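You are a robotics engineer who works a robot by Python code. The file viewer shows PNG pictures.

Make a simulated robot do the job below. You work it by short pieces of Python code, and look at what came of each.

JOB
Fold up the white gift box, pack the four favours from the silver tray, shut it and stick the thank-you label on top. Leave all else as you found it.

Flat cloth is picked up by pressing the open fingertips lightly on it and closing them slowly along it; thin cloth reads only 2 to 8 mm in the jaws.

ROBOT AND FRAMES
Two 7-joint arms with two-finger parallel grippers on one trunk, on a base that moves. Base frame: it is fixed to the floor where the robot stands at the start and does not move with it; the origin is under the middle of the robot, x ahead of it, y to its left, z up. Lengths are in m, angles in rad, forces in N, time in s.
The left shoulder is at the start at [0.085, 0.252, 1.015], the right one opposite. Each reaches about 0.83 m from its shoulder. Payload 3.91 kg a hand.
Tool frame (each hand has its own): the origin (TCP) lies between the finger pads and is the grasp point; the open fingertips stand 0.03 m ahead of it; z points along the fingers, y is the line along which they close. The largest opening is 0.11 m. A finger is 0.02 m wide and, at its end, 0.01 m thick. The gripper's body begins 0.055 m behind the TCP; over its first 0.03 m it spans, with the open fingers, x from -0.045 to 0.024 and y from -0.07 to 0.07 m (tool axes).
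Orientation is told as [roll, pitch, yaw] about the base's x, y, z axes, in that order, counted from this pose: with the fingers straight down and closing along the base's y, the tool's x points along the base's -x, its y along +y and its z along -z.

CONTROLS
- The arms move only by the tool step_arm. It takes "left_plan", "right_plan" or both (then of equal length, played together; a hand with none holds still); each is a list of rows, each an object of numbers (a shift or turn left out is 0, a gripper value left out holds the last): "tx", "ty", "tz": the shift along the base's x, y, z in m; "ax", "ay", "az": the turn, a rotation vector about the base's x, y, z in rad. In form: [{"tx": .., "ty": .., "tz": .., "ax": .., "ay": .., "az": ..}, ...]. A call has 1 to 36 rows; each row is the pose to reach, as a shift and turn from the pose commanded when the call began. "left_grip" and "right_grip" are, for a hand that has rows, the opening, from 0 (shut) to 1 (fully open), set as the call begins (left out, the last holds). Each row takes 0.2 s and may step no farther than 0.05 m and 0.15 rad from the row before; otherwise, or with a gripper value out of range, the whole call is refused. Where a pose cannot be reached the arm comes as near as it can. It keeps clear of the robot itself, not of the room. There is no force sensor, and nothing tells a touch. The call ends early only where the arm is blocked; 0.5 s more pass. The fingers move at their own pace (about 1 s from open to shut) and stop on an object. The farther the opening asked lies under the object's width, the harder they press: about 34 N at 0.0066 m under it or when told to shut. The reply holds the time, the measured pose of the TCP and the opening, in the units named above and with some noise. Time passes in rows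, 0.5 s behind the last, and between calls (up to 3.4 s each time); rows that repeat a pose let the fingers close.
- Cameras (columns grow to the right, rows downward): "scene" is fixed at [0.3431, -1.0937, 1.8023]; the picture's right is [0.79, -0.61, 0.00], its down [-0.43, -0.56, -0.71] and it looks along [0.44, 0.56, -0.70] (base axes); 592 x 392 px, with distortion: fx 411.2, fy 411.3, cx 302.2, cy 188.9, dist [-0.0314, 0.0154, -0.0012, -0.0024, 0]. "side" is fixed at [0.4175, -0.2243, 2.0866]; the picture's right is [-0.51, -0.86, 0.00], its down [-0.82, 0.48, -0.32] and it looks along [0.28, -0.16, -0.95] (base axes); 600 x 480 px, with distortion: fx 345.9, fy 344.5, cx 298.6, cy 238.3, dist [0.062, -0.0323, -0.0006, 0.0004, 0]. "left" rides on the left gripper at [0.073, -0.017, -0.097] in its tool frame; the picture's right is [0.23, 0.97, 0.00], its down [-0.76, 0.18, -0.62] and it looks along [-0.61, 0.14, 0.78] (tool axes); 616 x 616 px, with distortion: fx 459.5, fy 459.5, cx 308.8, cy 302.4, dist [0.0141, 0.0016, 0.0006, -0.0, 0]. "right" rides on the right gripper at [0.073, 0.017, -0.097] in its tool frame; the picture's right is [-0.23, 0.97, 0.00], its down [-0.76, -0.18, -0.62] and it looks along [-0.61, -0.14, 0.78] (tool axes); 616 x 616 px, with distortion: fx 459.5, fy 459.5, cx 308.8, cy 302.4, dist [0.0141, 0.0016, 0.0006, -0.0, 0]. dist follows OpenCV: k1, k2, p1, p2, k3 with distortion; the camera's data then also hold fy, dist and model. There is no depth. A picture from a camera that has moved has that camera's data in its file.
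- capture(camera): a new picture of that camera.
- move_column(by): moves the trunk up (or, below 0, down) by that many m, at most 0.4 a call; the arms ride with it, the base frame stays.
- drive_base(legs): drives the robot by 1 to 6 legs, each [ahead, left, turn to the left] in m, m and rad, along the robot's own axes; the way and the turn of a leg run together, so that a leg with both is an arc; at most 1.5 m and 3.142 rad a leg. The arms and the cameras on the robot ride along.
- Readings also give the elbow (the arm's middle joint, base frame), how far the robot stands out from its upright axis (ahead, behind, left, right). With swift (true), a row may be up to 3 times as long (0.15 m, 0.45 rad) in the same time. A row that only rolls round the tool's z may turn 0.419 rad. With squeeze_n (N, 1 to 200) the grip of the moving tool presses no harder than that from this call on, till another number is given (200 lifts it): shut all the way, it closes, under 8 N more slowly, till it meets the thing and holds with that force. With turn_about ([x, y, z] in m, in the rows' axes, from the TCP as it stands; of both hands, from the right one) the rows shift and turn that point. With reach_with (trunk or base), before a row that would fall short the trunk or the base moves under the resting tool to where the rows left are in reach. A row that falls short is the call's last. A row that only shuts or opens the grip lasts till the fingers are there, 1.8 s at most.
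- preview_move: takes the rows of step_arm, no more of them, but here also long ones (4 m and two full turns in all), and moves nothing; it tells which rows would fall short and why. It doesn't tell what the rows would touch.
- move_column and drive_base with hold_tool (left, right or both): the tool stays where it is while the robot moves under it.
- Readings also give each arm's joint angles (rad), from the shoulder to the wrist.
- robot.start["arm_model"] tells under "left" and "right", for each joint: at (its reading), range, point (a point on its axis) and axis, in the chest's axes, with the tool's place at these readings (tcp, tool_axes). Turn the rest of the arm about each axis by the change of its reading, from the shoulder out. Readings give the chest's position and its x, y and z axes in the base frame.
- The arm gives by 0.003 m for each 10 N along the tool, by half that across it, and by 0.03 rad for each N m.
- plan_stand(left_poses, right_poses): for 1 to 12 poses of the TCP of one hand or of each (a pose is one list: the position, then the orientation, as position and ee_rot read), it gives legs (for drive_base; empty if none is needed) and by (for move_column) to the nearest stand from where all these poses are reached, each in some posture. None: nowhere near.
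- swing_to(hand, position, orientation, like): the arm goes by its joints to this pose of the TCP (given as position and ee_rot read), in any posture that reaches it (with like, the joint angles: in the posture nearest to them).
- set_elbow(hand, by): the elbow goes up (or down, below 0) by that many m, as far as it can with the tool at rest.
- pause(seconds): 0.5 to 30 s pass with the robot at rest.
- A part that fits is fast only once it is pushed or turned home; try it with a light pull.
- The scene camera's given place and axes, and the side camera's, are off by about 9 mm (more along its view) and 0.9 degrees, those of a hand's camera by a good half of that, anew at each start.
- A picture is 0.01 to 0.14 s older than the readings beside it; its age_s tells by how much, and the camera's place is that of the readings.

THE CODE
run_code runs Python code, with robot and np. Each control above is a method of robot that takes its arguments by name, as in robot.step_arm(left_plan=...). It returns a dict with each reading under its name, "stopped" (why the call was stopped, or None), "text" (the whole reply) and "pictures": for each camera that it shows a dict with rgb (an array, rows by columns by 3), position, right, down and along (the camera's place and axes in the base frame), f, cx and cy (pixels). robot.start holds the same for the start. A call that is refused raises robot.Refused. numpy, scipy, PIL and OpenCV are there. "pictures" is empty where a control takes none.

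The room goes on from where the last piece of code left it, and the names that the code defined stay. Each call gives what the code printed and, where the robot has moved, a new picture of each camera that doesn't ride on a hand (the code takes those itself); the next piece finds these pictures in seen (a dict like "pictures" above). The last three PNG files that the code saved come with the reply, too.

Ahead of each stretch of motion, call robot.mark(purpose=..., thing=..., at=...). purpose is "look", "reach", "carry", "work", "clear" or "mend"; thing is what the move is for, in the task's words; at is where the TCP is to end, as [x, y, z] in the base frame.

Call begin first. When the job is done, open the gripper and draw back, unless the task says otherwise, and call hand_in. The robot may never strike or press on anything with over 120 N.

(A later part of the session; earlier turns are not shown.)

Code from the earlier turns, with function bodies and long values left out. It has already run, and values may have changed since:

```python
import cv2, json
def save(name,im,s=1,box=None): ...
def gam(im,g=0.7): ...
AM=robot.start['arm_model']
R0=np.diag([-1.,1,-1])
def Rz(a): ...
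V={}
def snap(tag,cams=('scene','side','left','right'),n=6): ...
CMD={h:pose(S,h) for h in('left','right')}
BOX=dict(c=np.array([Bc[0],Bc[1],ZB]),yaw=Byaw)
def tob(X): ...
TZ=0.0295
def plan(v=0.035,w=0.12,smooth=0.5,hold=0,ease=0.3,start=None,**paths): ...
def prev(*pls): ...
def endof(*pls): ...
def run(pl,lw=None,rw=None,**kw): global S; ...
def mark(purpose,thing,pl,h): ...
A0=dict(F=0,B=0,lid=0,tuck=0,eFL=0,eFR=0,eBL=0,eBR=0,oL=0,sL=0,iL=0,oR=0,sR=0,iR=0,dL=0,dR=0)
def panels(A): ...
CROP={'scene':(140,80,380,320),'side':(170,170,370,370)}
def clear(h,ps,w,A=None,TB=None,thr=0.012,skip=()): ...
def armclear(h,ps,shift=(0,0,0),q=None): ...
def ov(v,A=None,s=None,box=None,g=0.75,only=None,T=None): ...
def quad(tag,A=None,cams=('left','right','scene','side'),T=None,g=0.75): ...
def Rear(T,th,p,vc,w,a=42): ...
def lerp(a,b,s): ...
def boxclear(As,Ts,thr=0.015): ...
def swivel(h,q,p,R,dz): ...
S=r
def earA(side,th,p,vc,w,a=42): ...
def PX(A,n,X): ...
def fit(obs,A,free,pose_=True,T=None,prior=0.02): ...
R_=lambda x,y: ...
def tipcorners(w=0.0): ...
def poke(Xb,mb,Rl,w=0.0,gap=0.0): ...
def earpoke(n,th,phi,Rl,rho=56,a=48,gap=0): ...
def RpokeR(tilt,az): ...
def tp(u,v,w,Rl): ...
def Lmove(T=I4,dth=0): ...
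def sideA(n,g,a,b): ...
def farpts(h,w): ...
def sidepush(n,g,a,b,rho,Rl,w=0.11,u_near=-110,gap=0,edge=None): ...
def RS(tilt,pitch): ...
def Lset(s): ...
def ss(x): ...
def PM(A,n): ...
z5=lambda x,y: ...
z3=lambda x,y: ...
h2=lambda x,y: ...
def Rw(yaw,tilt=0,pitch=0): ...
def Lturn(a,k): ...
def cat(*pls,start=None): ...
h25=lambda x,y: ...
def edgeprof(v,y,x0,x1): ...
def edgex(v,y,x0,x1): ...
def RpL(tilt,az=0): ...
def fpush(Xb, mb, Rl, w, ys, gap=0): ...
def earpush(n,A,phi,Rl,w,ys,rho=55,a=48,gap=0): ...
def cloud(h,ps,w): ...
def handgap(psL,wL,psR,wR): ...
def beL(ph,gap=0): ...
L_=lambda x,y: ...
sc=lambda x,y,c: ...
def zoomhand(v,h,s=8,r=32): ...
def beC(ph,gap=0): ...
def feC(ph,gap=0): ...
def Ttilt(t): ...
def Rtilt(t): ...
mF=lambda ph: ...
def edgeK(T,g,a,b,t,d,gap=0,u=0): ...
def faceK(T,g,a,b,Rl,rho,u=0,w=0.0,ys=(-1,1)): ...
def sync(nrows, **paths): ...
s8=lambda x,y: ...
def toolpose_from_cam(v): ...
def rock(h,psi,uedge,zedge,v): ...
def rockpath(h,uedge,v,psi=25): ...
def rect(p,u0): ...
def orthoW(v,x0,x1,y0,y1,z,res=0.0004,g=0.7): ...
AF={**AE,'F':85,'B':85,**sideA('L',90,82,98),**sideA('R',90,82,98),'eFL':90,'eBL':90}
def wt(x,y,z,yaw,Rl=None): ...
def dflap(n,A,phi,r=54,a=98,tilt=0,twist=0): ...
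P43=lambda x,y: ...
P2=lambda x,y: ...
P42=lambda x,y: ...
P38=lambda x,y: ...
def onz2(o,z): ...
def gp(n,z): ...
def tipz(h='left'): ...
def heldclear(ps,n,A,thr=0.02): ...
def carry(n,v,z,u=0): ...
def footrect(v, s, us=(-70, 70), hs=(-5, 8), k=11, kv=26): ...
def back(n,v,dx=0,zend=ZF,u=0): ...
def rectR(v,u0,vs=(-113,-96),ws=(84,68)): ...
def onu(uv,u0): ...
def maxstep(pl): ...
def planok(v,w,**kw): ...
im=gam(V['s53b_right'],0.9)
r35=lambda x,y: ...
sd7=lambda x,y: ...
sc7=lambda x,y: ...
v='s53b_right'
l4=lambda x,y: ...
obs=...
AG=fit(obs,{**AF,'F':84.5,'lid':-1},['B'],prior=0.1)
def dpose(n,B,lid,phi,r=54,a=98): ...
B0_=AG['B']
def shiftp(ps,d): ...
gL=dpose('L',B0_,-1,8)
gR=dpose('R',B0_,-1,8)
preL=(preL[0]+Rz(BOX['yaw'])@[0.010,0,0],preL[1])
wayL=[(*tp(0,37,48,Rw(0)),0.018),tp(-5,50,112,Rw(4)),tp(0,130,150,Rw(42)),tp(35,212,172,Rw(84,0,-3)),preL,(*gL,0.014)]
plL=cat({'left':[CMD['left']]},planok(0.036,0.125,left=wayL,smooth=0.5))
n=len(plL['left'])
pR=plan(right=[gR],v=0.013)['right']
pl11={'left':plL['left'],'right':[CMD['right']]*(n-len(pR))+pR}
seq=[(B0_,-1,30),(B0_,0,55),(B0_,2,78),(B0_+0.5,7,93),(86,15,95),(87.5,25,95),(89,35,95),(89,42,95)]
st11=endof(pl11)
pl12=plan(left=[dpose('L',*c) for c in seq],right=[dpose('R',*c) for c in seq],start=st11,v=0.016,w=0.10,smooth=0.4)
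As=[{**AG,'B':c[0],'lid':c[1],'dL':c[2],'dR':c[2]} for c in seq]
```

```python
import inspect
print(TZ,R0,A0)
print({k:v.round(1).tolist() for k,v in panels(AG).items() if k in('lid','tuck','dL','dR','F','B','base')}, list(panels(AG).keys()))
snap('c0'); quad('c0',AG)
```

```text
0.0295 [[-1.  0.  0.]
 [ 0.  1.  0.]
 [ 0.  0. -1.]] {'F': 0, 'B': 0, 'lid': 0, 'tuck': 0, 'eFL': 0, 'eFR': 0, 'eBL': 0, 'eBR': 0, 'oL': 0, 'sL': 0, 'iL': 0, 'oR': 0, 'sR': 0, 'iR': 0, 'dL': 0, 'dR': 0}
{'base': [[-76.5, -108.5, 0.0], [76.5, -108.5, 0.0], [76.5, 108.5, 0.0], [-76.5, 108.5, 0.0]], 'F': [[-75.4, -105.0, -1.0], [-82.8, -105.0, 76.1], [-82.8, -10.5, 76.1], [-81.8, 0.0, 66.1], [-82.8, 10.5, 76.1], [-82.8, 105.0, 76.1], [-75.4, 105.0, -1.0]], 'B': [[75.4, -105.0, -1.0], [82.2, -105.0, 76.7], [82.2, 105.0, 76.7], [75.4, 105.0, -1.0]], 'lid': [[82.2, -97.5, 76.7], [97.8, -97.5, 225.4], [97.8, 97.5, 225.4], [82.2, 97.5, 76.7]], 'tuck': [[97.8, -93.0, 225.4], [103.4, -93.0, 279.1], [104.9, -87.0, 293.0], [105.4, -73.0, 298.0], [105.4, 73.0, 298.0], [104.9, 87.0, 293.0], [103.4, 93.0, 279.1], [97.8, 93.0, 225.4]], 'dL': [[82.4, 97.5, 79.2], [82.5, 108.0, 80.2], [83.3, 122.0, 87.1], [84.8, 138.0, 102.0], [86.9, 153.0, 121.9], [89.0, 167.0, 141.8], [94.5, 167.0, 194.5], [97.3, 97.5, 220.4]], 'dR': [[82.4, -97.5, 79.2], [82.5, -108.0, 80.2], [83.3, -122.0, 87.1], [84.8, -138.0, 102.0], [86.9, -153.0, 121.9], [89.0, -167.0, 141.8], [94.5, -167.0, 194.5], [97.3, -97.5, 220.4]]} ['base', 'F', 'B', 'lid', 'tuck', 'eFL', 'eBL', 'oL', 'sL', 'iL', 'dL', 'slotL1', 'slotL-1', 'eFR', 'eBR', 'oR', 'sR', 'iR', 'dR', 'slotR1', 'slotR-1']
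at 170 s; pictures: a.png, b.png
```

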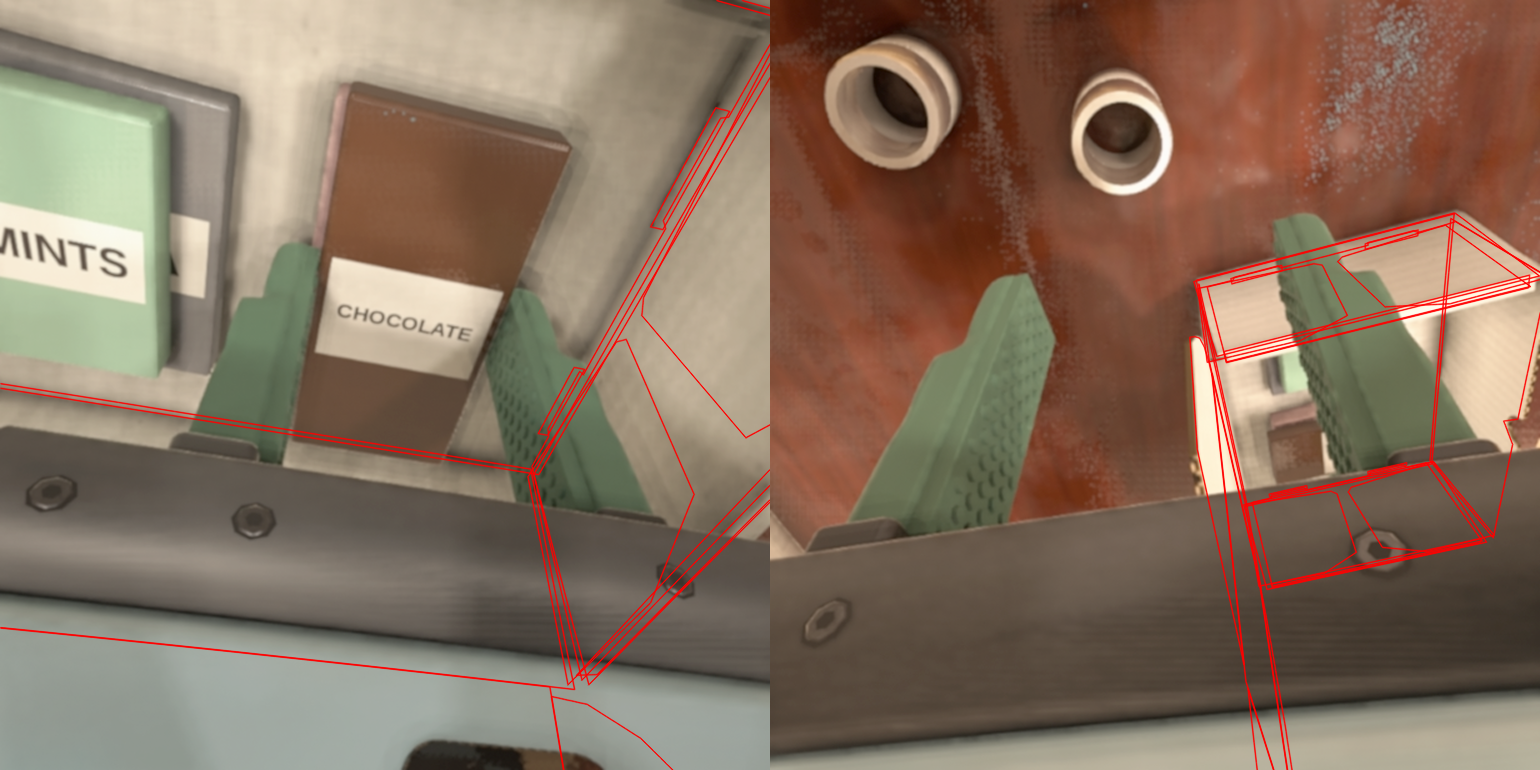

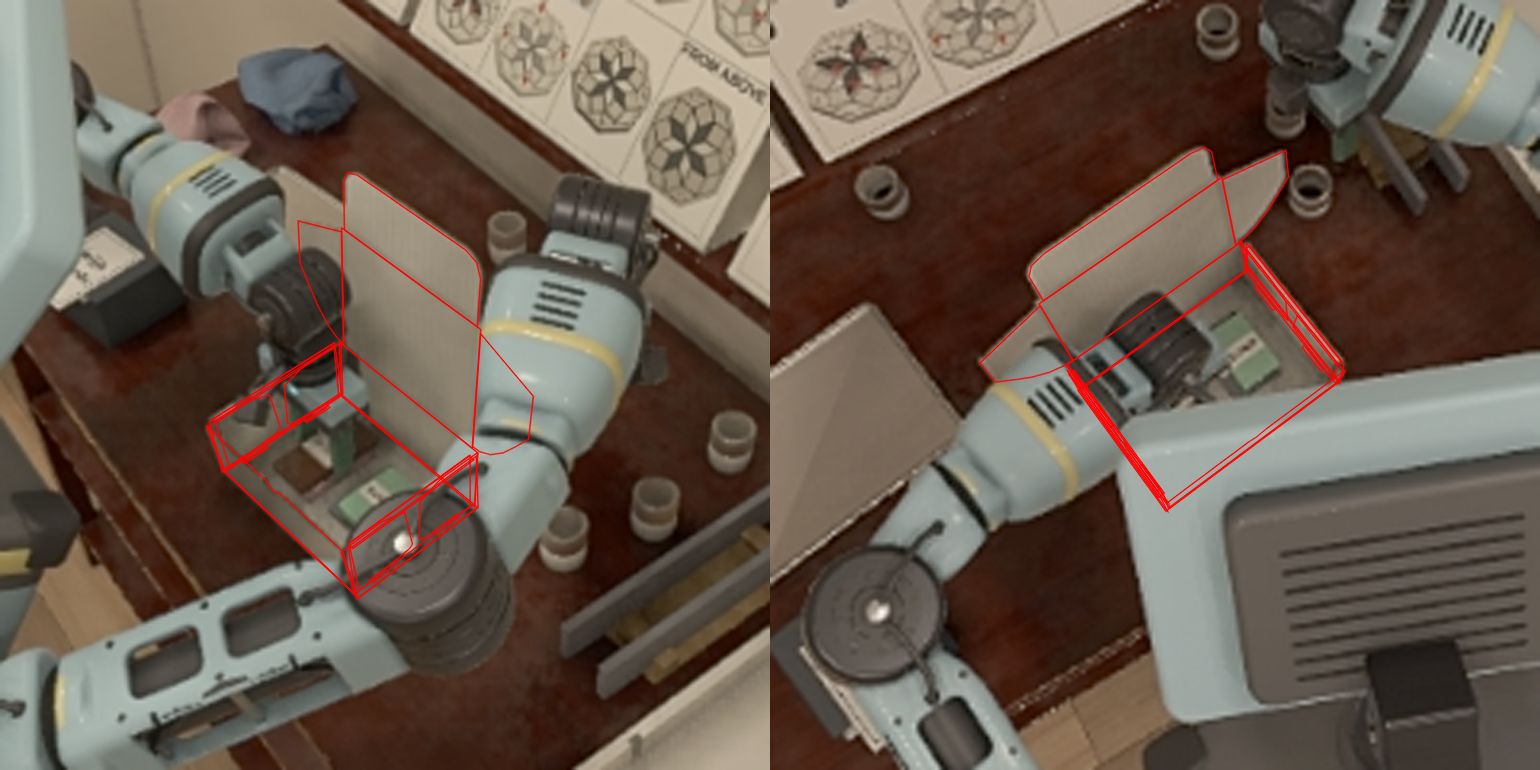

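```python
def showpl(pl,step=1):
    for h,x in pl.items():
        print(h)
        for i,(p,R) in enumerate(x):
            if i%step and i!=len(x)-1: continue
            Rl=Rz(-BOX['yaw'])@R
            print('  ',i,'tcp',tob(p).round(0),'tip',tob(p+R[:,2]*TZ).round(0),'x',Rl[:,0].round(2),'z',Rl[:,2].round(2))
showpl(pl11,2); showpl(pl12,2)
print(np.array(AM['left']['range']).round(2)); print(np.array(AM['right']['range']).round(2))
prev(pl11)
```

```text
left
   0 tcp [ 4. 38. 41.] tip [ 4. 38. 11.] x [-1.    0.01  0.  ] z [ 0.  0. -1.]
   2 tcp [ 1. 37. 63.] tip [ 1. 37. 34.] x [-1.  0.  0.] z [ 0.  0. -1.]
   4 tcp [-2. 41. 99.] tip [-2. 41. 69.] x [-1.   -0.02  0.  ] z [ 0.  0. -1.]
   6 tcp [ -4.  56. 142.] tip [ -4.  56. 113.] x [-0.99 -0.12  0.  ] z [ 0.  0. -1.]
   8 tcp [ -3.  84. 158.] tip [ -3.  84. 128.] x [-0.94 -0.35  0.  ] z [ 0.  0. -1.]
   10 tcp [ -1. 116. 173.] tip [ -1. 116. 143.] x [-0.81 -0.58  0.  ] z [-0.  0. -1.]
   12 tcp [  8. 149. 185.] tip [  8. 149. 155.] x [-0.62 -0.78  0.  ] z [-0.01  0.   -1.  ]
   14 tcp [ 22. 180. 193.] tip [ 21. 180. 163.] x [-0.38 -0.93  0.01] z [-0.03  0.   -1.  ]
   16 tcp [ 38. 208. 201.] tip [ 37. 208. 171.] x [-0.12 -0.99  0.01] z [-0.05  0.   -1.  ]
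   18 tcp [ 82. 206. 207.] tip [ 79. 206. 178.] x [ 0.09 -1.   -0.01] z [-0.1  0.  -1. ]
   20 tcp [ 91. 188. 207.] tip [ 88. 188. 178.] x [ 0.14 -0.99 -0.01] z [-0.1   0.   -0.99]
   22 tcp [ 90. 168. 206.] tip [ 87. 168. 176.] x [ 0.14 -0.99 -0.01] z [-0.1  -0.   -0.99]
   24 tcp [ 89. 151. 204.] tip [ 86. 151. 175.] x [ 0.14 -0.99 -0.01] z [-0.1  -0.   -0.99]
right
   0 tcp [  99. -210.  209.] tip [  96. -210.  180.] x [-0.01 -1.    0.  ] z [-0.1   0.   -0.99]
   2 tcp [  99. -210.  209.] tip [  96. -210.  180.] x [-0.01 -1.    0.  ] z [-0.1   0.   -0.99]
   4 tcp [  99. -210.  209.] tip [  96. -210.  180.] x [-0.01 -1.    0.  ] z [-0.1   0.   -0.99]
   6 tcp [  99. -210.  209.] tip [  96. -210.  180.] x [-0.01 -1.    0.  ] z [-0.1   0.   -0.99]
   8 tcp [  99. -210.  209.] tip [  96. -210.  180.] x [-0.01 -1.    0.  ] z [-0.1   0.   -0.99]
   10 tcp [  99. -210.  209.] tip [  96. -210.  180.] x [-0.01 -1.    0.  ] z [-0.1   0.   -0.99]
   12 tcp [  99. -210.  209.] tip [  96. -210.  180.] x [-0.01 -1.    0.  ] z [-0.1   0.   -0.99]
   14 tcp [  99. -210.  209.] tip [  96. -210.  180.] x [-0.01 -1.    0.  ] z [-0.1   0.   -0.99]
   16 tcp [  99. -210.  209.] tip [  96. -210.  180.] x [-0.01 -1.    0.  ] z [-0.1   0.   -0.99]
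   18 tcp [  99. -210.  209.] tip [  96. -210.  180.] x [-0.01 -1.    0.  ] z [-0.1   0.   -0.99]
   20 tcp [  96. -193.  208.] tip [  93. -193.  178.] x [-0.05 -1.    0.  ] z [-0.1   0.   -0.99]
   22 tcp [  92. -168.  206.] tip [  89. -168.  176.] x [-0.1  -0.99  0.01] z [-0.1   0.   -0.99]
   24 tcp [  89. -151.  204.] tip [  86. -151.  175.] x [-0.14 -0.99  0.01] z [-0.1   0.   -0.99]
left
   0 tcp [ 86. 150. 204.] tip [ 83. 150. 175.] x [ 0.2  -0.98 -0.02] z [-0.1  -0.   -0.99]
   2 tcp [ 79. 148. 205.] tip [ 76. 148. 176.] x [ 0.33 -0.94 -0.03] z [-0.1  -0.   -0.99]
   4 tcp [ 71. 145. 206.] tip [ 68. 145. 177.] x [ 0.47 -0.88 -0.05] z [-0.1  -0.   -0.99]
   6 tcp [ 63. 139. 207.] tip [ 60. 139. 177.] x [ 0.62 -0.78 -0.06] z [-0.1 -0.  -1. ]
   8 tcp [ 54. 131. 207.] tip [ 51. 131. 178.] x [ 0.77 -0.64 -0.07] z [-0.09 -0.   -1.  ]
   10 tcp [ 45. 121. 207.] tip [ 43. 121. 178.] x [ 0.89 -0.44 -0.07] z [-0.07 -0.   -1.  ]
   12 tcp [ 38. 110. 207.] tip [ 36. 110. 177.] x [ 0.97 -0.22 -0.05] z [-0.05 -0.   -1.  ]
   14 tcp [ 27.  98. 203.] tip [ 27.  98. 173.] x [ 1.   -0.01  0.02] z [ 0.02 -0.   -1.  ]
   16 tcp [  6.  93. 192.] tip [ 12.  93. 163.] x [0.98 0.08 0.18] z [ 0.18 -0.   -0.98]
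   18 tcp [-15.  93. 177.] tip [ -4.  93. 149.] x [0.93 0.09 0.35] z [ 0.35 -0.   -0.94]
   20 tcp [-31.  93. 161.] tip [-16.  93. 135.] x [0.87 0.09 0.49] z [ 0.49 -0.   -0.87]
   22 tcp [-42.  93. 145.] tip [-24.  93. 122.] x [0.79 0.09 0.6 ] z [ 0.61 -0.   -0.8 ]
   23 tcp [-46.  93. 138.] tip [-27.  93. 116.] x [0.75 0.09 0.65] z [ 0.66  0.   -0.75]
right
   0 tcp [  86. -150.  204.] tip [  83. -150.  175.] x [-0.2  -0.98  0.02] z [-0.1   0.   -0.99]
   2 tcp [  79. -148.  205.] tip [  76. -148.  176.] x [-0.33 -0.94  0.03] z [-0.1  -0.   -0.99]
   4 tcp [  71. -145.  206.] tip [  68. -145.  177.] x [-0.47 -0.88  0.05] z [-0.1   0.   -0.99]
   6 tcp [  63. -139.  207.] tip [  60. -139.  177.] x [-0.62 -0.78  0.06] z [-0.1  0.  -1. ]
   8 tcp [  54. -131.  207.] tip [  51. -131.  178.] x [-0.77 -0.64  0.07] z [-0.09  0.   -1.  ]
   10 tcp [  45. -121.  207.] tip [  43. -121.  178.] x [-0.89 -0.44  0.07] z [-0.07  0.   -1.  ]
   12 tcp [  38. -110.  207.] tip [  36. -110.  177.] x [-0.97 -0.22  0.05] z [-0.05  0.   -1.  ]
   14 tcp [ 27. -98. 203.] tip [ 27. -98. 173.] x [-1.   -0.01 -0.02] z [ 0.02  0.   -1.  ]
   16 tcp [  6. -93. 192.] tip [ 12. -93. 163.] x [-0.98  0.08 -0.18] z [ 0.18  0.   -0.98]
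   18 tcp [-15. -93. 177.] tip [ -4. -93. 149.] x [-0.93  0.09 -0.35] z [ 0.35 -0.   -0.94]
   20 tcp [-31. -93. 161.] tip [-16. -93. 135.] x [-0.87  0.09 -0.49] z [ 0.49 -0.   -0.87]
   22 tcp [-42. -93. 145.] tip [-24. -93. 122.] x [-0.79  0.09 -0.6 ] z [ 0.61 -0.   -0.8 ]
   23 tcp [-46. -93. 138.] tip [-27. -93. 116.] x [-0.75  0.09 -0.65] z [ 0.66  0.   -0.75]
[[-1.15  2.97]
 [-0.4   2.57]
 [-2.57  2.57]
 [ 0.03  2.51]
 [-2.86  2.86]
 [-2.01  2.01]
 [-3.    3.  ]]
[[-1.15  2.97]
 [-0.4   2.57]
 [-2.57  2.57]
 [ 0.03  2.51]
 [-2.86  2.86]
 [-2.01  2.01]
 [-3.    3.  ]]
rows [25] -> every row is in reach
at 170 s; pictures: scene, side
```

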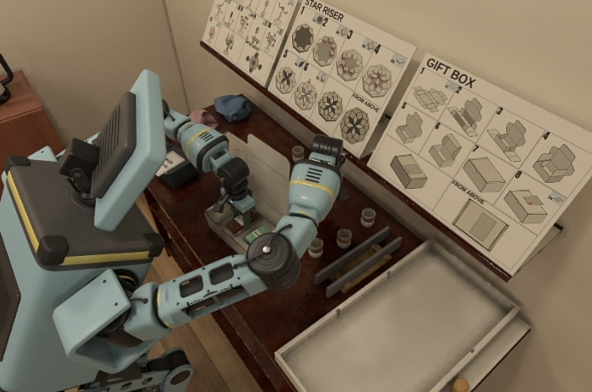

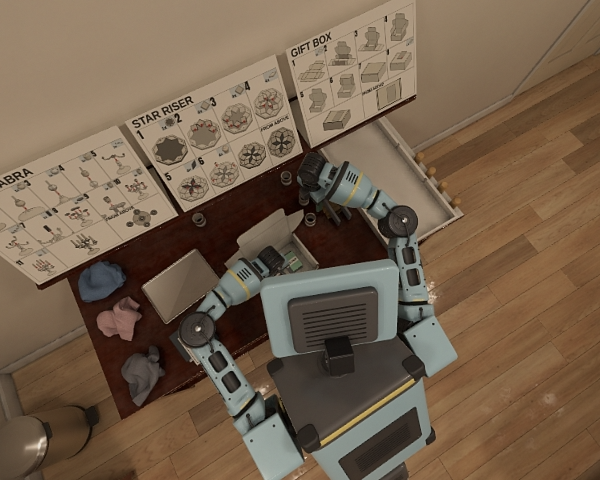

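```python
mark('reach','dust flaps of the gift box lid',pl11,'left')
run(pl11,lw=0.058,squeeze_n=200)
snap('c1'); quad('c1',AG)
prev(pl12)
```

```text
EXTRA ["left joints allow a turn about the tool's z of: [2.618, -3.665]", "right joints allow a turn about the tool's z of: [3.84, -2.269]"]
t 175.3 chest [ 0.2769 -0.3034  1.0255]
  left box [ 88.9 151.7 203.1] dev mm [-0.3  0.7 -1. ] rot [-0.002 -0.001 -0.003] w 0.0583 q [ 2.6   0.39 -1.82  1.31 -1.09  1.65 -0.44] el [0.59 0.05 1.14]
  right box [  88.4 -151.8  203.7] dev mm [-0.6 -0.9 -0.4] rot [-0.001  0.002  0.004] w 0.0565 q [ 2.43  0.4  -1.57  1.14  1.81 -1.84 -0.77] el [ 0.6  -0.65  1.09]
rows [24] -> every row is in reach
at 175 s; pictures: scene, side, a.png, b.png
```

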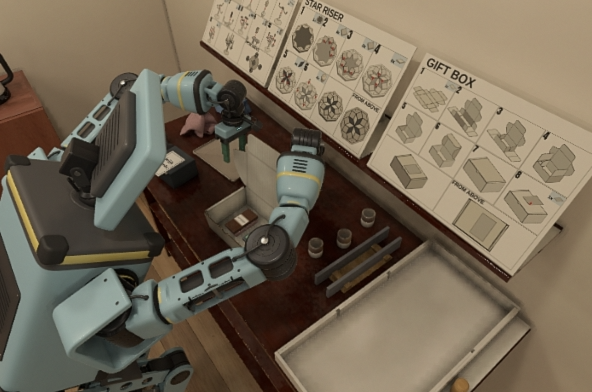

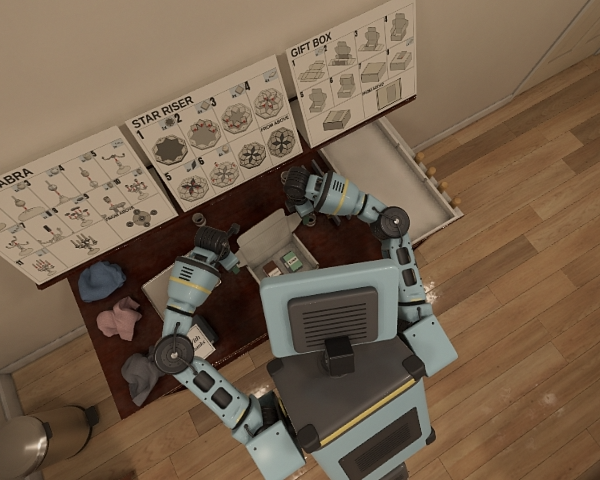

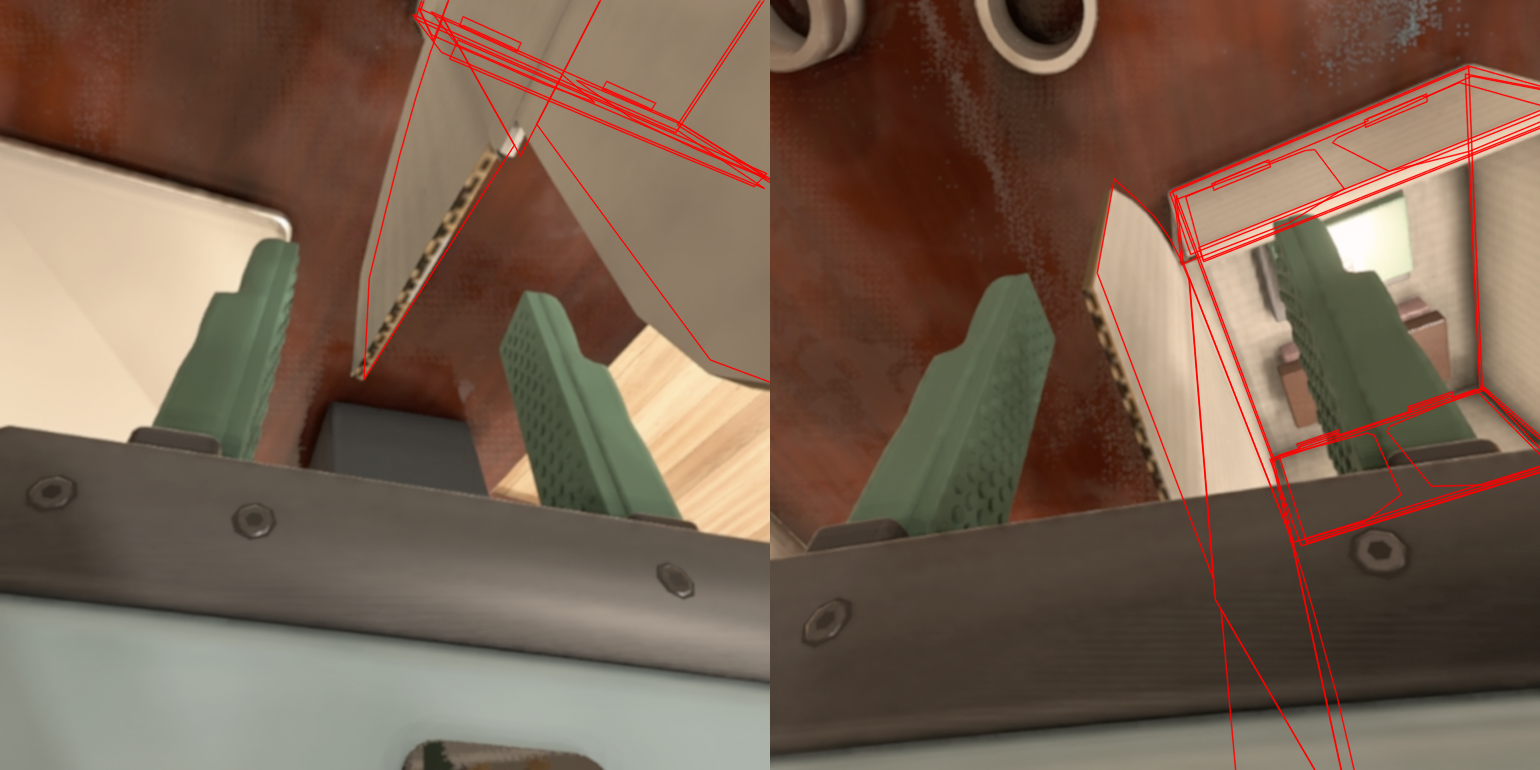

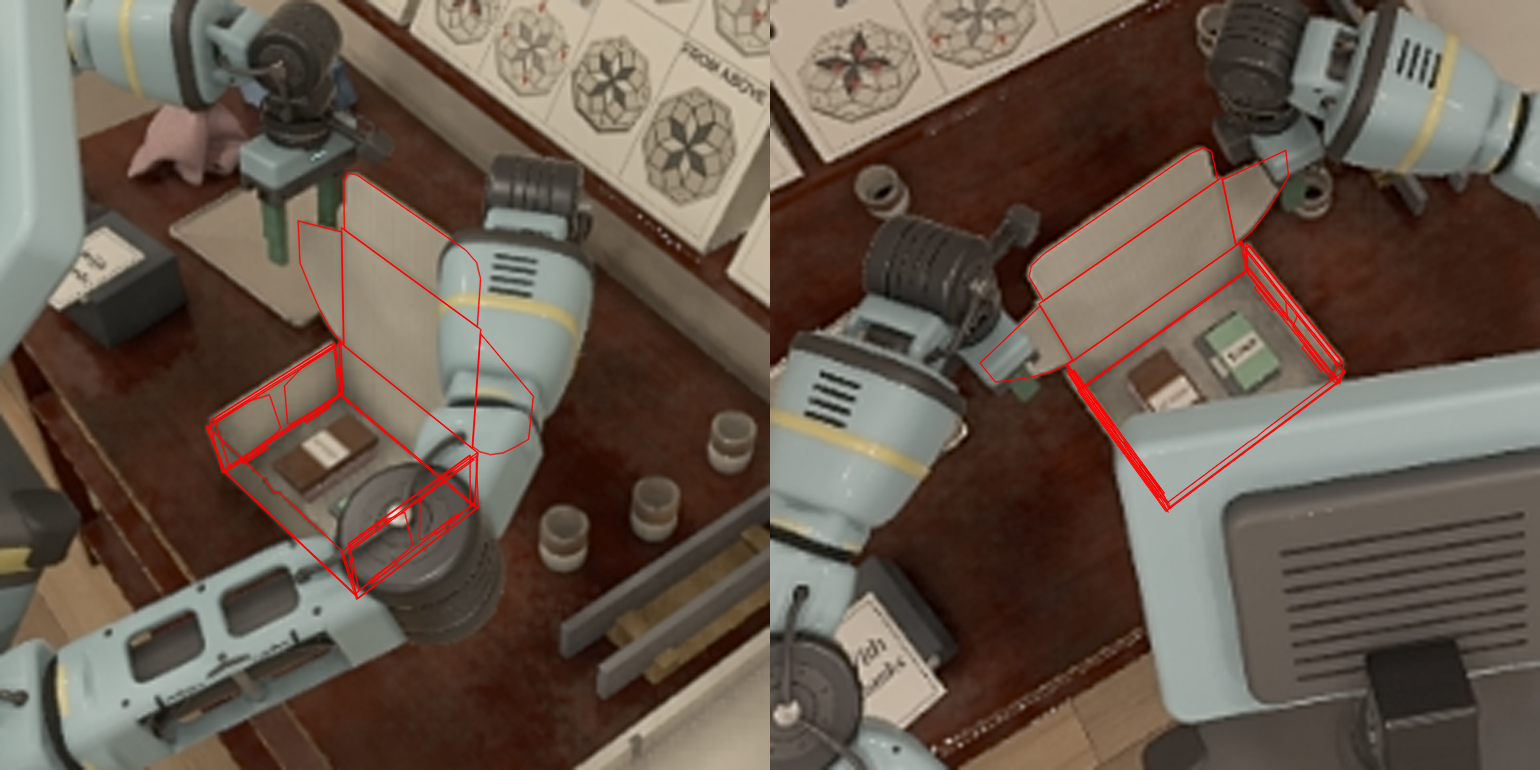

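```python
plc={h:[CMD[h]] for h in('left','right')}
mark('work','dust flaps of the gift box lid',pl12,'left')
run(plc,lw=0,rw=0)
assert 0.0003<S['left_gripper_width']<0.005 and 0.0003<S['right_gripper_width']<0.005
run(pl12)
A2={**AG,'B':89,'lid':42,'dL':95,'dR':95}
snap('c2'); quad('c2',A2)
```

```text
EXTRA ["left joints allow a turn about the tool's z of: [2.618, -3.665]", "right joints allow a turn about the tool's z of: [3.84, -2.269]"]
t 176.6 chest [ 0.277  -0.3035  1.0255]
  left box [ 88.8 151.5 203.2] dev mm [-0.4  0.5 -0.9] rot [-0.002 -0.002 -0.007] w 0.0019 q [ 2.6   0.39 -1.82  1.31 -1.09  1.65 -0.44] el [0.59 0.05 1.14]
  right box [  87.7 -151.1  204.6] dev mm [-1.4 -0.3  0.5] rot [-0.001  0.     0.004] w 0.0021 q [ 2.43  0.4  -1.56  1.15  1.81 -1.84 -0.77] el [ 0.6  -0.66  1.09]
EXTRA ["left joints allow a turn about the tool's z of: [5.236, -1.047]", "right joints allow a turn about the tool's z of: [1.745, -4.887]"]
t 181.8 chest [ 0.2773 -0.3033  1.0272]
  left box [-45.4  90.9 139.4] dev mm [ 1.2 -1.8  1.6] rot [-0.003  0.001 -0.002] w 0.0019 q [ 2.66  0.3  -1.88  2.28 -1.96  1.51  2.21] el [0.59 0.02 1.15]
  right box [-48.1 -93.1 137.2] dev mm [-1.7 -0.5 -0.6] rot [-0.008  0.001  0.001] w 0.0021 q [ 2.54  0.7  -1.83  2.41  1.02 -1.4   1.78] el [ 0.55 -0.75  1.11]
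at 182 s; pictures: scene, side, a.png, b.png
```

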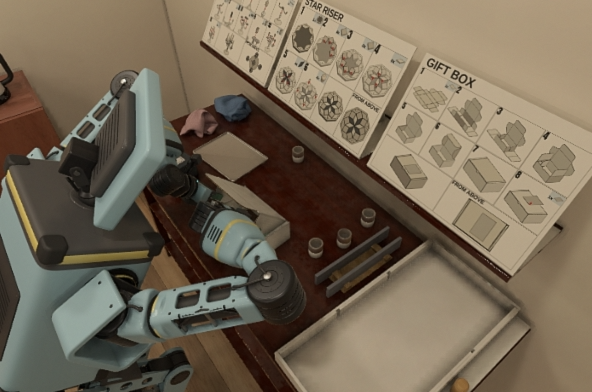

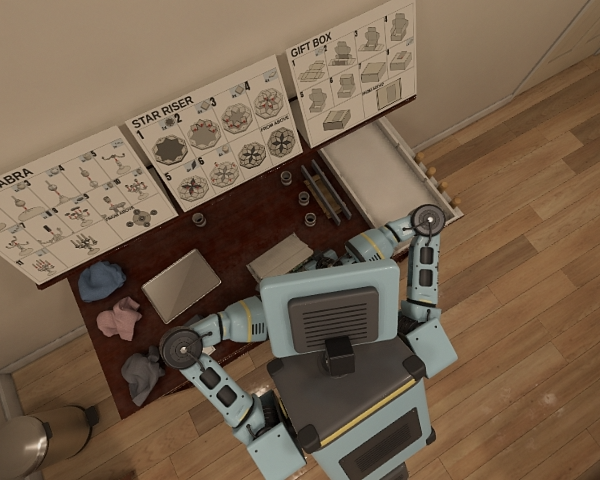

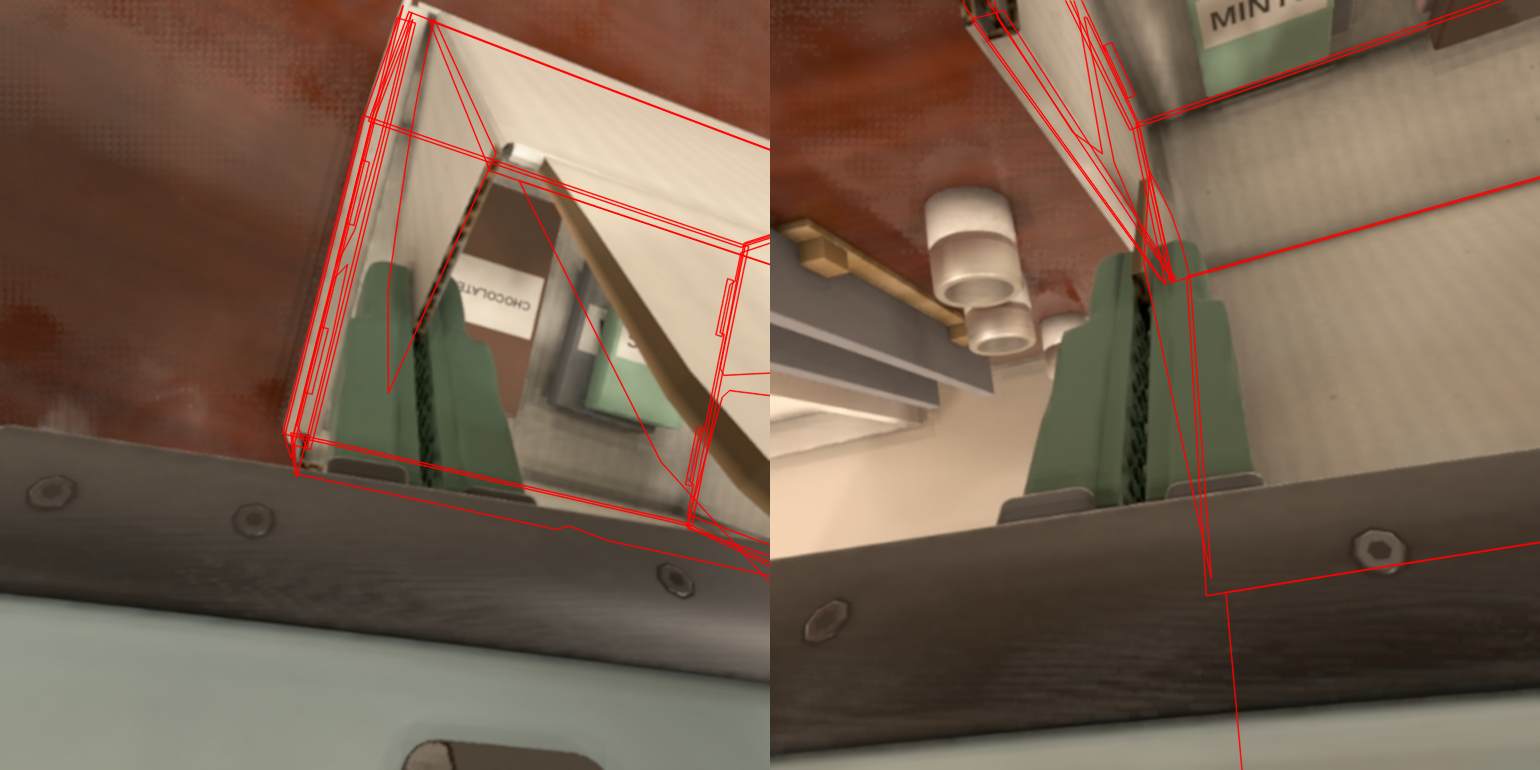

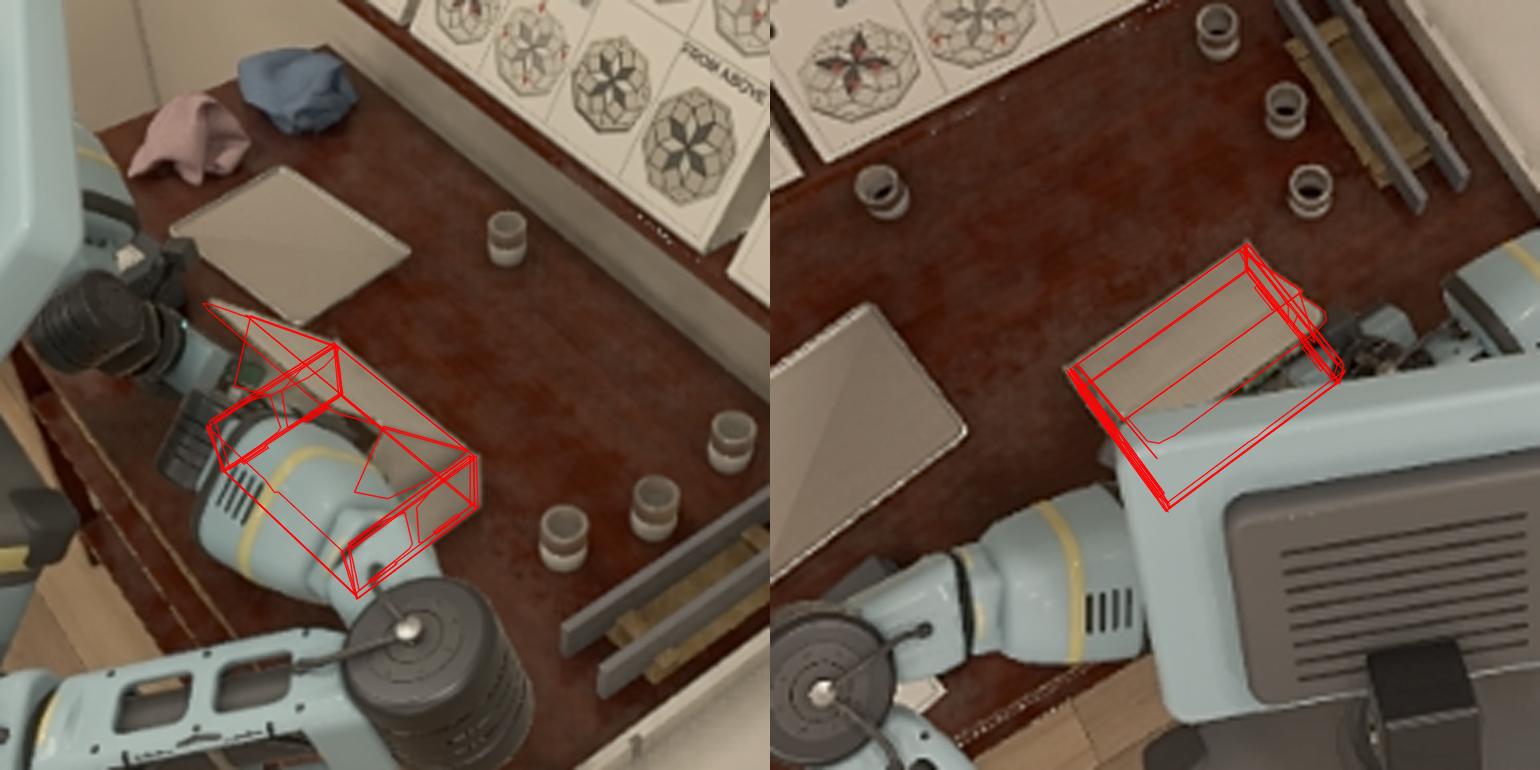

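```python
quad('c2',None)
a=ov('c2_left',None,box=(230,0,530,300),g=0.9); b=ov('c2_right',None,box=(120,0,420,300),g=0.9)
save('c.png',np.concatenate([a,b],1))
print(CROP)
print({k:v.round(1).tolist() for k,v in panels(A2).items() if k in('lid','tuck','dL','dR')})
```

```text
{'scene': (140, 80, 380, 320), 'side': (170, 170, 370, 370)}
{'lid': [[77.0, -97.5, 76.1], [-21.1, -97.5, 188.9], [-21.1, 97.5, 188.9], [77.0, 97.5, 76.1]], 'tuck': [[-21.1, -93.0, 188.9], [-56.5, -93.0, 229.7], [-65.7, -87.0, 240.2], [-69.0, -73.0, 244.0], [-69.0, 73.0, 244.0], [-65.7, 87.0, 240.2], [-56.5, 93.0, 229.7], [-21.1, 93.0, 188.9]], 'dL': [[76.3, 96.4, 78.8], [67.7, 95.4, 72.7], [52.6, 94.2, 68.8], [30.8, 92.8, 69.7], [6.4, 91.5, 75.0], [-17.3, 90.3, 80.9], [-52.1, 90.3, 120.9], [-16.9, 96.4, 186.0]], 'dR': [[76.3, -96.4, 78.8], [67.7, -95.4, 72.7], [52.6, -94.2, 68.8], [30.8, -92.8, 69.7], [6.4, -91.5, 75.0], [-17.3, -90.3, 80.9], [-52.1, -90.3, 120.9], [-16.9, -96.4, 186.0]]}
at 182 s; pictures: a.png, b.png, c.png
```

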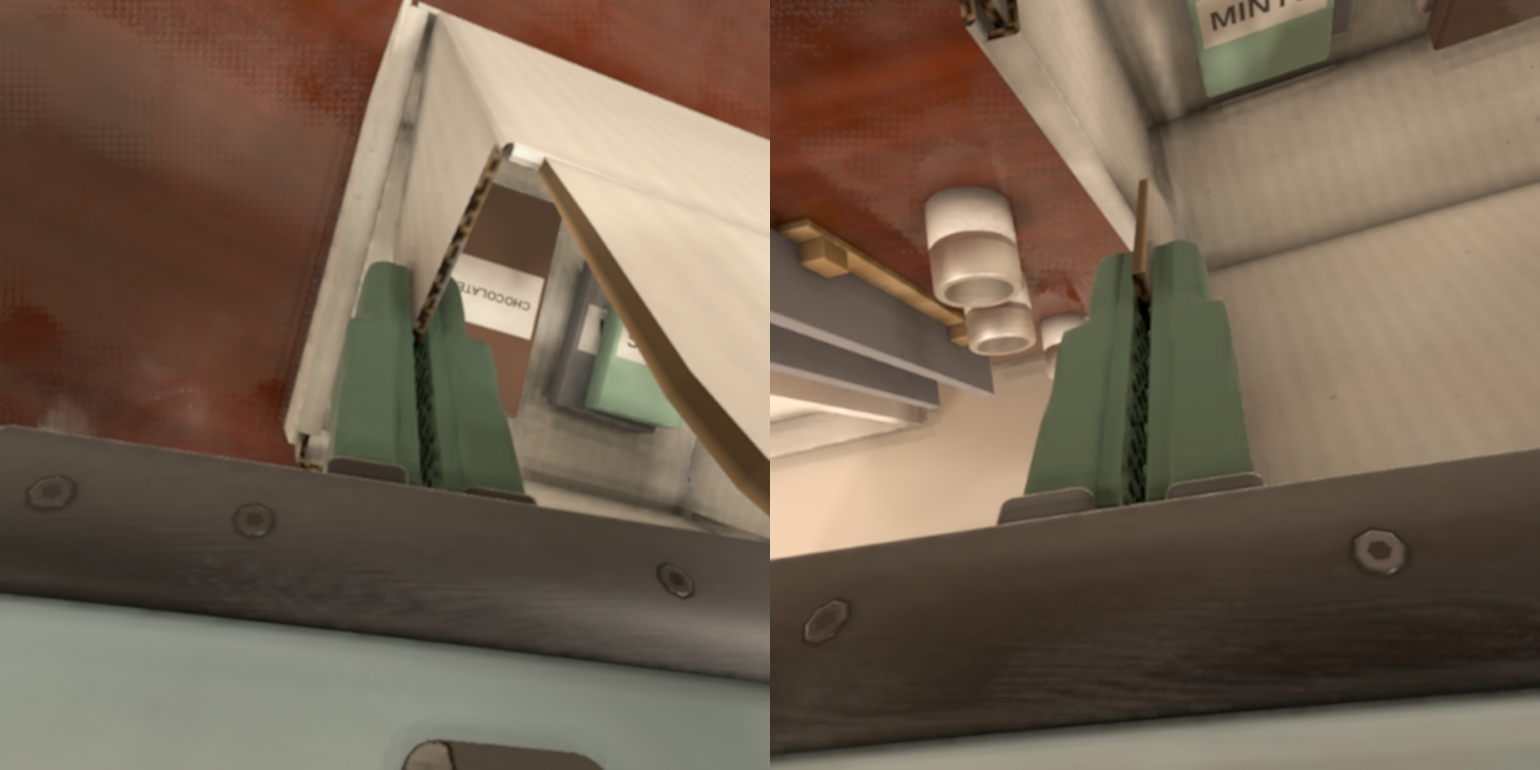

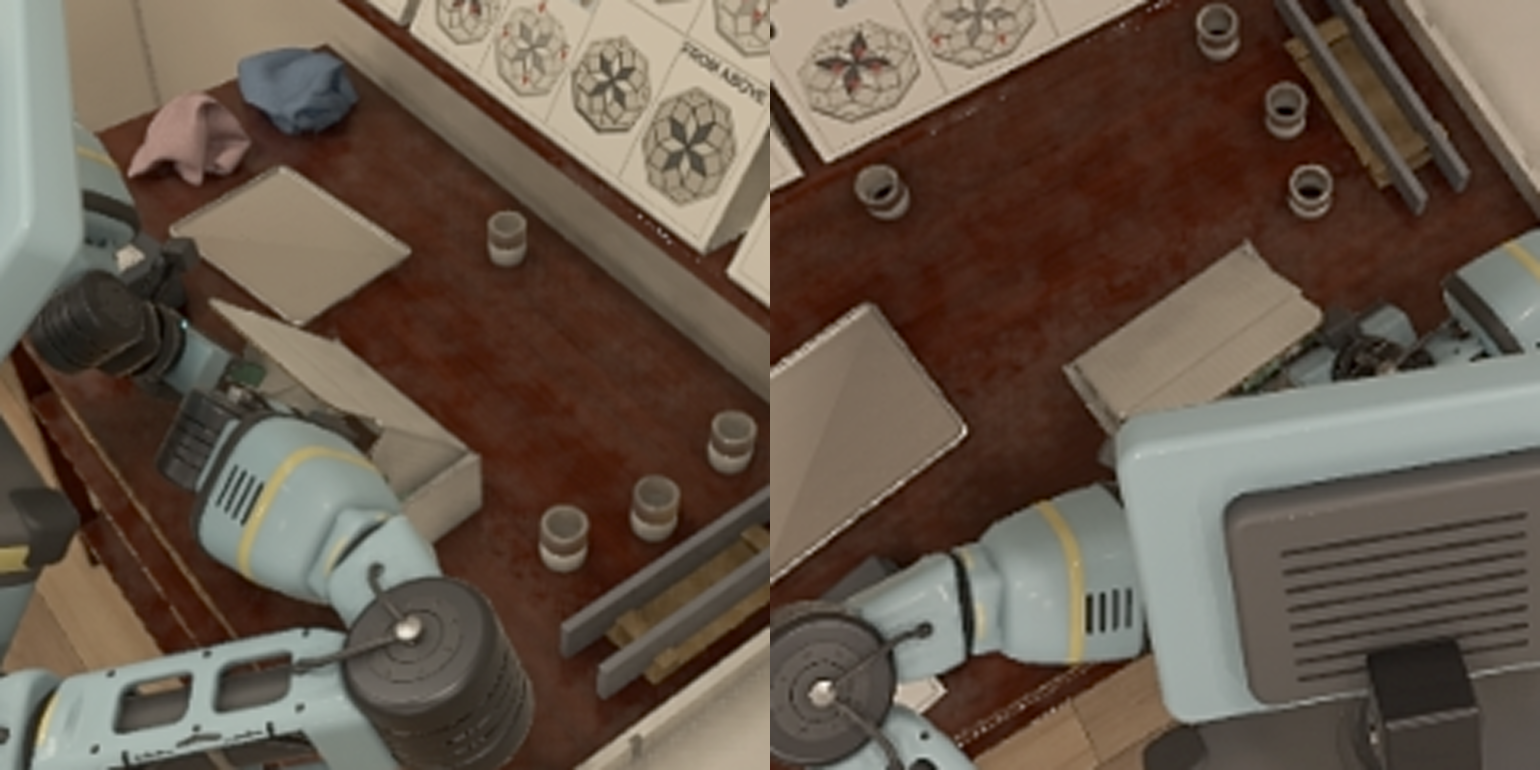

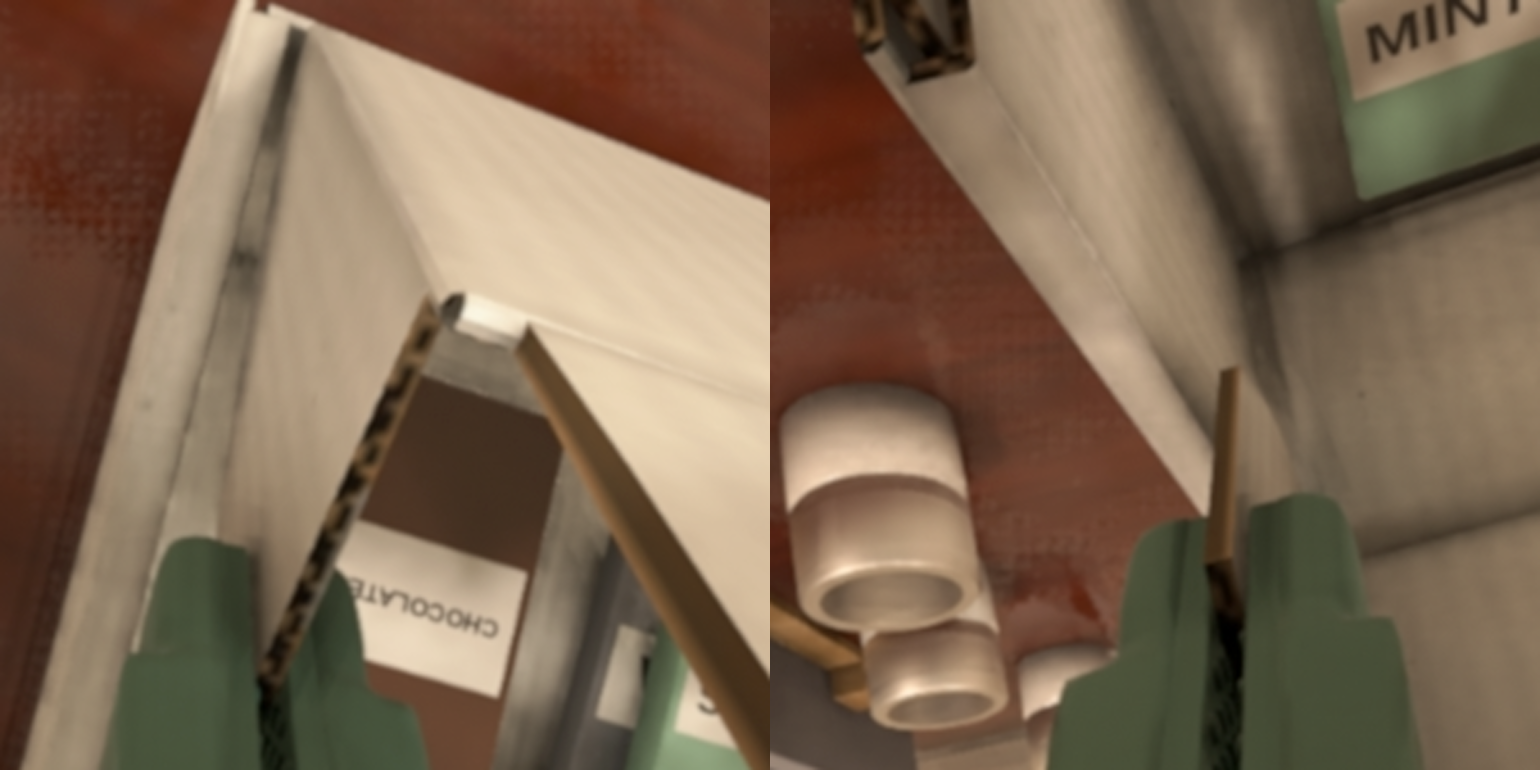

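```python
def LA(lam,phi=0,B=88,d=88.5): return {**AG,'B':B,'lid':180-B-lam,'tuck':phi,'dL':d,'dR':d}
def lidpt(A,a,r,v): return (PM(A,'lid')@[154.5+a,v,-1.15+r,1])[:3]
def onlid(A,a,v,Rl,w,gap=0):
    M=PM(A,'lid'); return fpush((M@[154.5+a,v,-2.3,1])[:3],-M[:3,2],Rl,w,(1,-1),gap)
def ontuck(A,s,v,Rl,w,gap=0):
    # s: place of the finger tip's robot-side corner; rolls over to the far corner
    M=PM(A,'tuck'); n=-M[:3,2]; t=M[:3,0]
    f=1/(1+np.exp(np.clip(-(n@Rl[:,0])*19/1.5,-50,50)))
    return fpush((M@[304+s-18*f,v,-2.3,1])[:3],n,Rl,w,(1,-1),gap)
WO=0.024
A3=LA(49,B=89)
RL0=Rz(-BOX['yaw'])@CMD['left'][1]; RR0=Rz(-BOX['yaw'])@CMD['right'][1]
gL2=onlid(A3,122,62,Rw(180),WO,gap=0.5)
pathL=[tp(*lidpt(A3,140,54,95),RL0),tp(*lidpt(A3,152,50,128),Rw(180,0,36)),tp(*lidpt(A3,152,15,142),Rw(180,0,24)),tp(*lidpt(A3,146,-20,132),Rw(180,0,10)),onlid(A3,130,88,Rw(180,0,2),WO,gap=14),gL2]
pl13=cat({'left':[CMD['left']]*2},planok(0.028,0.11,left=pathL))
clear('left',pl13['left'],WO,A3,thr=0.02); armclear('left',pl13['left'])
showpl(pl13,2)
gR2=ontuck(A3,64,-55,Rw(0,0,22),WO,gap=4)
pathR=[tp(*lidpt(A3,140,54,-95),Rw(0,0,39)),tp(*lidpt(A3,190,48,-86),Rw(0,0,26)),tp(*lidpt(A3,238,28,-72),Rw(0,0,20)),tp(*lidpt(A3,243,-8,-60),Rw(0,0,20)),tp(*lidpt(A3,228,-19,-55),Rw(0,0,21)),gR2]
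pl14=cat({'right':[CMD['right']]*2},planok(0.028,0.11,right=pathR))
clear('right',pl14['right'],WO,A3,thr=0.02); armclear('right',pl14['right'])
showpl(pl14,2)
handgap([gL2],WO,pl14['right'],WO)
prev(pl13,pl14)
```

```text
left close: f+-lid 1@12, f--lid 1@12, f--dL 6@0, body-tuck 10@5, f+-dL 12@3, f+-tuck 12@6, cam-tuck 12@0, f--tuck 19@12
left arm: {} maxerr 0.0001
    0 [ 2.66  0.31 -1.88  2.29 -1.96  1.51  2.21] el [0.59 0.02 1.16] wr [ 0.53 -0.26  1.04]
    2 [ 2.69  0.31 -1.84  2.31 -1.91  1.53  2.22] el [0.58 0.02 1.17] wr [ 0.52 -0.26  1.06]
    4 [ 2.74  0.39 -1.78  2.37 -1.78  1.53  2.13] el [0.57 0.05 1.18] wr [ 0.51 -0.24  1.09]
    7 [ 2.73  0.55 -1.71  2.08 -1.41  1.5   1.61] el [0.55 0.1  1.17] wr [ 0.61 -0.21  1.16]
    9 [ 2.67  0.45 -1.69  1.78 -1.24  1.56  1.42] el [0.57 0.07 1.16] wr [ 0.68 -0.22  1.17]
    12 [ 2.58  0.28 -1.7   1.57 -1.18  1.56  1.37] el [0.6  0.01 1.14] wr [ 0.72 -0.27  1.15]
left
   0 tcp [-46.  93. 138.] tip [-27.  93. 116.] x [0.75 0.09 0.65] z [ 0.66  0.   -0.75]
   2 tcp [-58.  94. 151.] tip [-39.  94. 129.] x [0.75 0.09 0.65] z [ 0.66 -0.   -0.76]
   4 tcp [-75. 113. 177.] tip [-57. 113. 153.] x [0.79 0.04 0.62] z [ 0.62 -0.   -0.79]
   6 tcp [-51. 139. 204.] tip [-38. 139. 177.] x [0.9  0.   0.44] z [ 0.44 -0.   -0.9 ]
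   8 tcp [-13. 132. 225.] tip [ -7. 132. 196.] x [ 0.98 -0.    0.21] z [ 0.21 -0.   -0.98]
   10 tcp [  8.  95. 215.] tip [ 10.  95. 185.] x [ 1.   -0.    0.06] z [ 0.06 -0.   -1.  ]
   12 tcp [  9.  62. 197.] tip [  9.  62. 168.] x [ 1. -0. -0.] z [-0. -0. -1.]
right close: body-tuck 3@3, f+-tuck 6@11, f--tuck 6@11, f--dR 6@0, f+-dR 15@2
right arm: {} maxerr 0.0000
    0 [ 2.54  0.7  -1.83  2.41  1.01 -1.39  1.78] el [ 0.55 -0.75  1.11] wr [ 0.56 -0.44  1.04]
    2 [ 2.58  0.71 -1.81  2.43  1.08 -1.4   1.75] el [ 0.55 -0.75  1.12] wr [ 0.55 -0.45  1.06]
    4 [ 2.67  0.72 -1.73  2.43  1.33 -1.42  1.64] el [ 0.53 -0.75  1.14] wr [ 0.54 -0.45  1.1 ]
    6 [ 2.76  0.68 -1.62  2.3   1.7  -1.48  1.5 ] el [ 0.53 -0.74  1.17] wr [ 0.55 -0.43  1.17]
    8 [ 2.82  0.61 -1.56  2.13  1.87 -1.56  1.42] el [ 0.53 -0.72  1.19] wr [ 0.56 -0.42  1.22]
    11 [ 2.78  0.56 -1.6   2.04  1.78 -1.52  1.38] el [ 0.54 -0.71  1.18] wr [ 0.59 -0.4   1.21]
right
   0 tcp [-46. -93. 138.] tip [-27. -93. 116.] x [-0.75  0.09 -0.65] z [ 0.66  0.   -0.75]
   2 tcp [-57. -94. 151.] tip [-38. -94. 128.] x [-0.76  0.05 -0.64] z [ 0.65  0.   -0.76]
   4 tcp [-80. -92. 183.] tip [-63. -92. 159.] x [-0.82  0.   -0.57] z [ 0.57  0.   -0.82]
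   6 tcp [-100.  -82.  230.] tip [-88. -82. 203.] x [-0.91  0.   -0.41] z [ 0.41  0.   -0.91]
   8 tcp [-97. -66. 278.] tip [-87. -66. 251.] x [-0.94  0.   -0.34] z [ 0.34 -0.   -0.94]
   10 tcp [-69. -56. 283.] tip [-58. -56. 255.] x [-0.93  0.   -0.36] z [ 0.36 -0.   -0.93]
   11 tcp [-60. -55. 270.] tip [-49. -55. 243.] x [-0.93 -0.   -0.37] z [ 0.37  0.   -0.93]
hand gap 24 ('body', 'body', 11)
rows [13, 12] -> every row is in reach
at 182 s; pictures: scene, side
```

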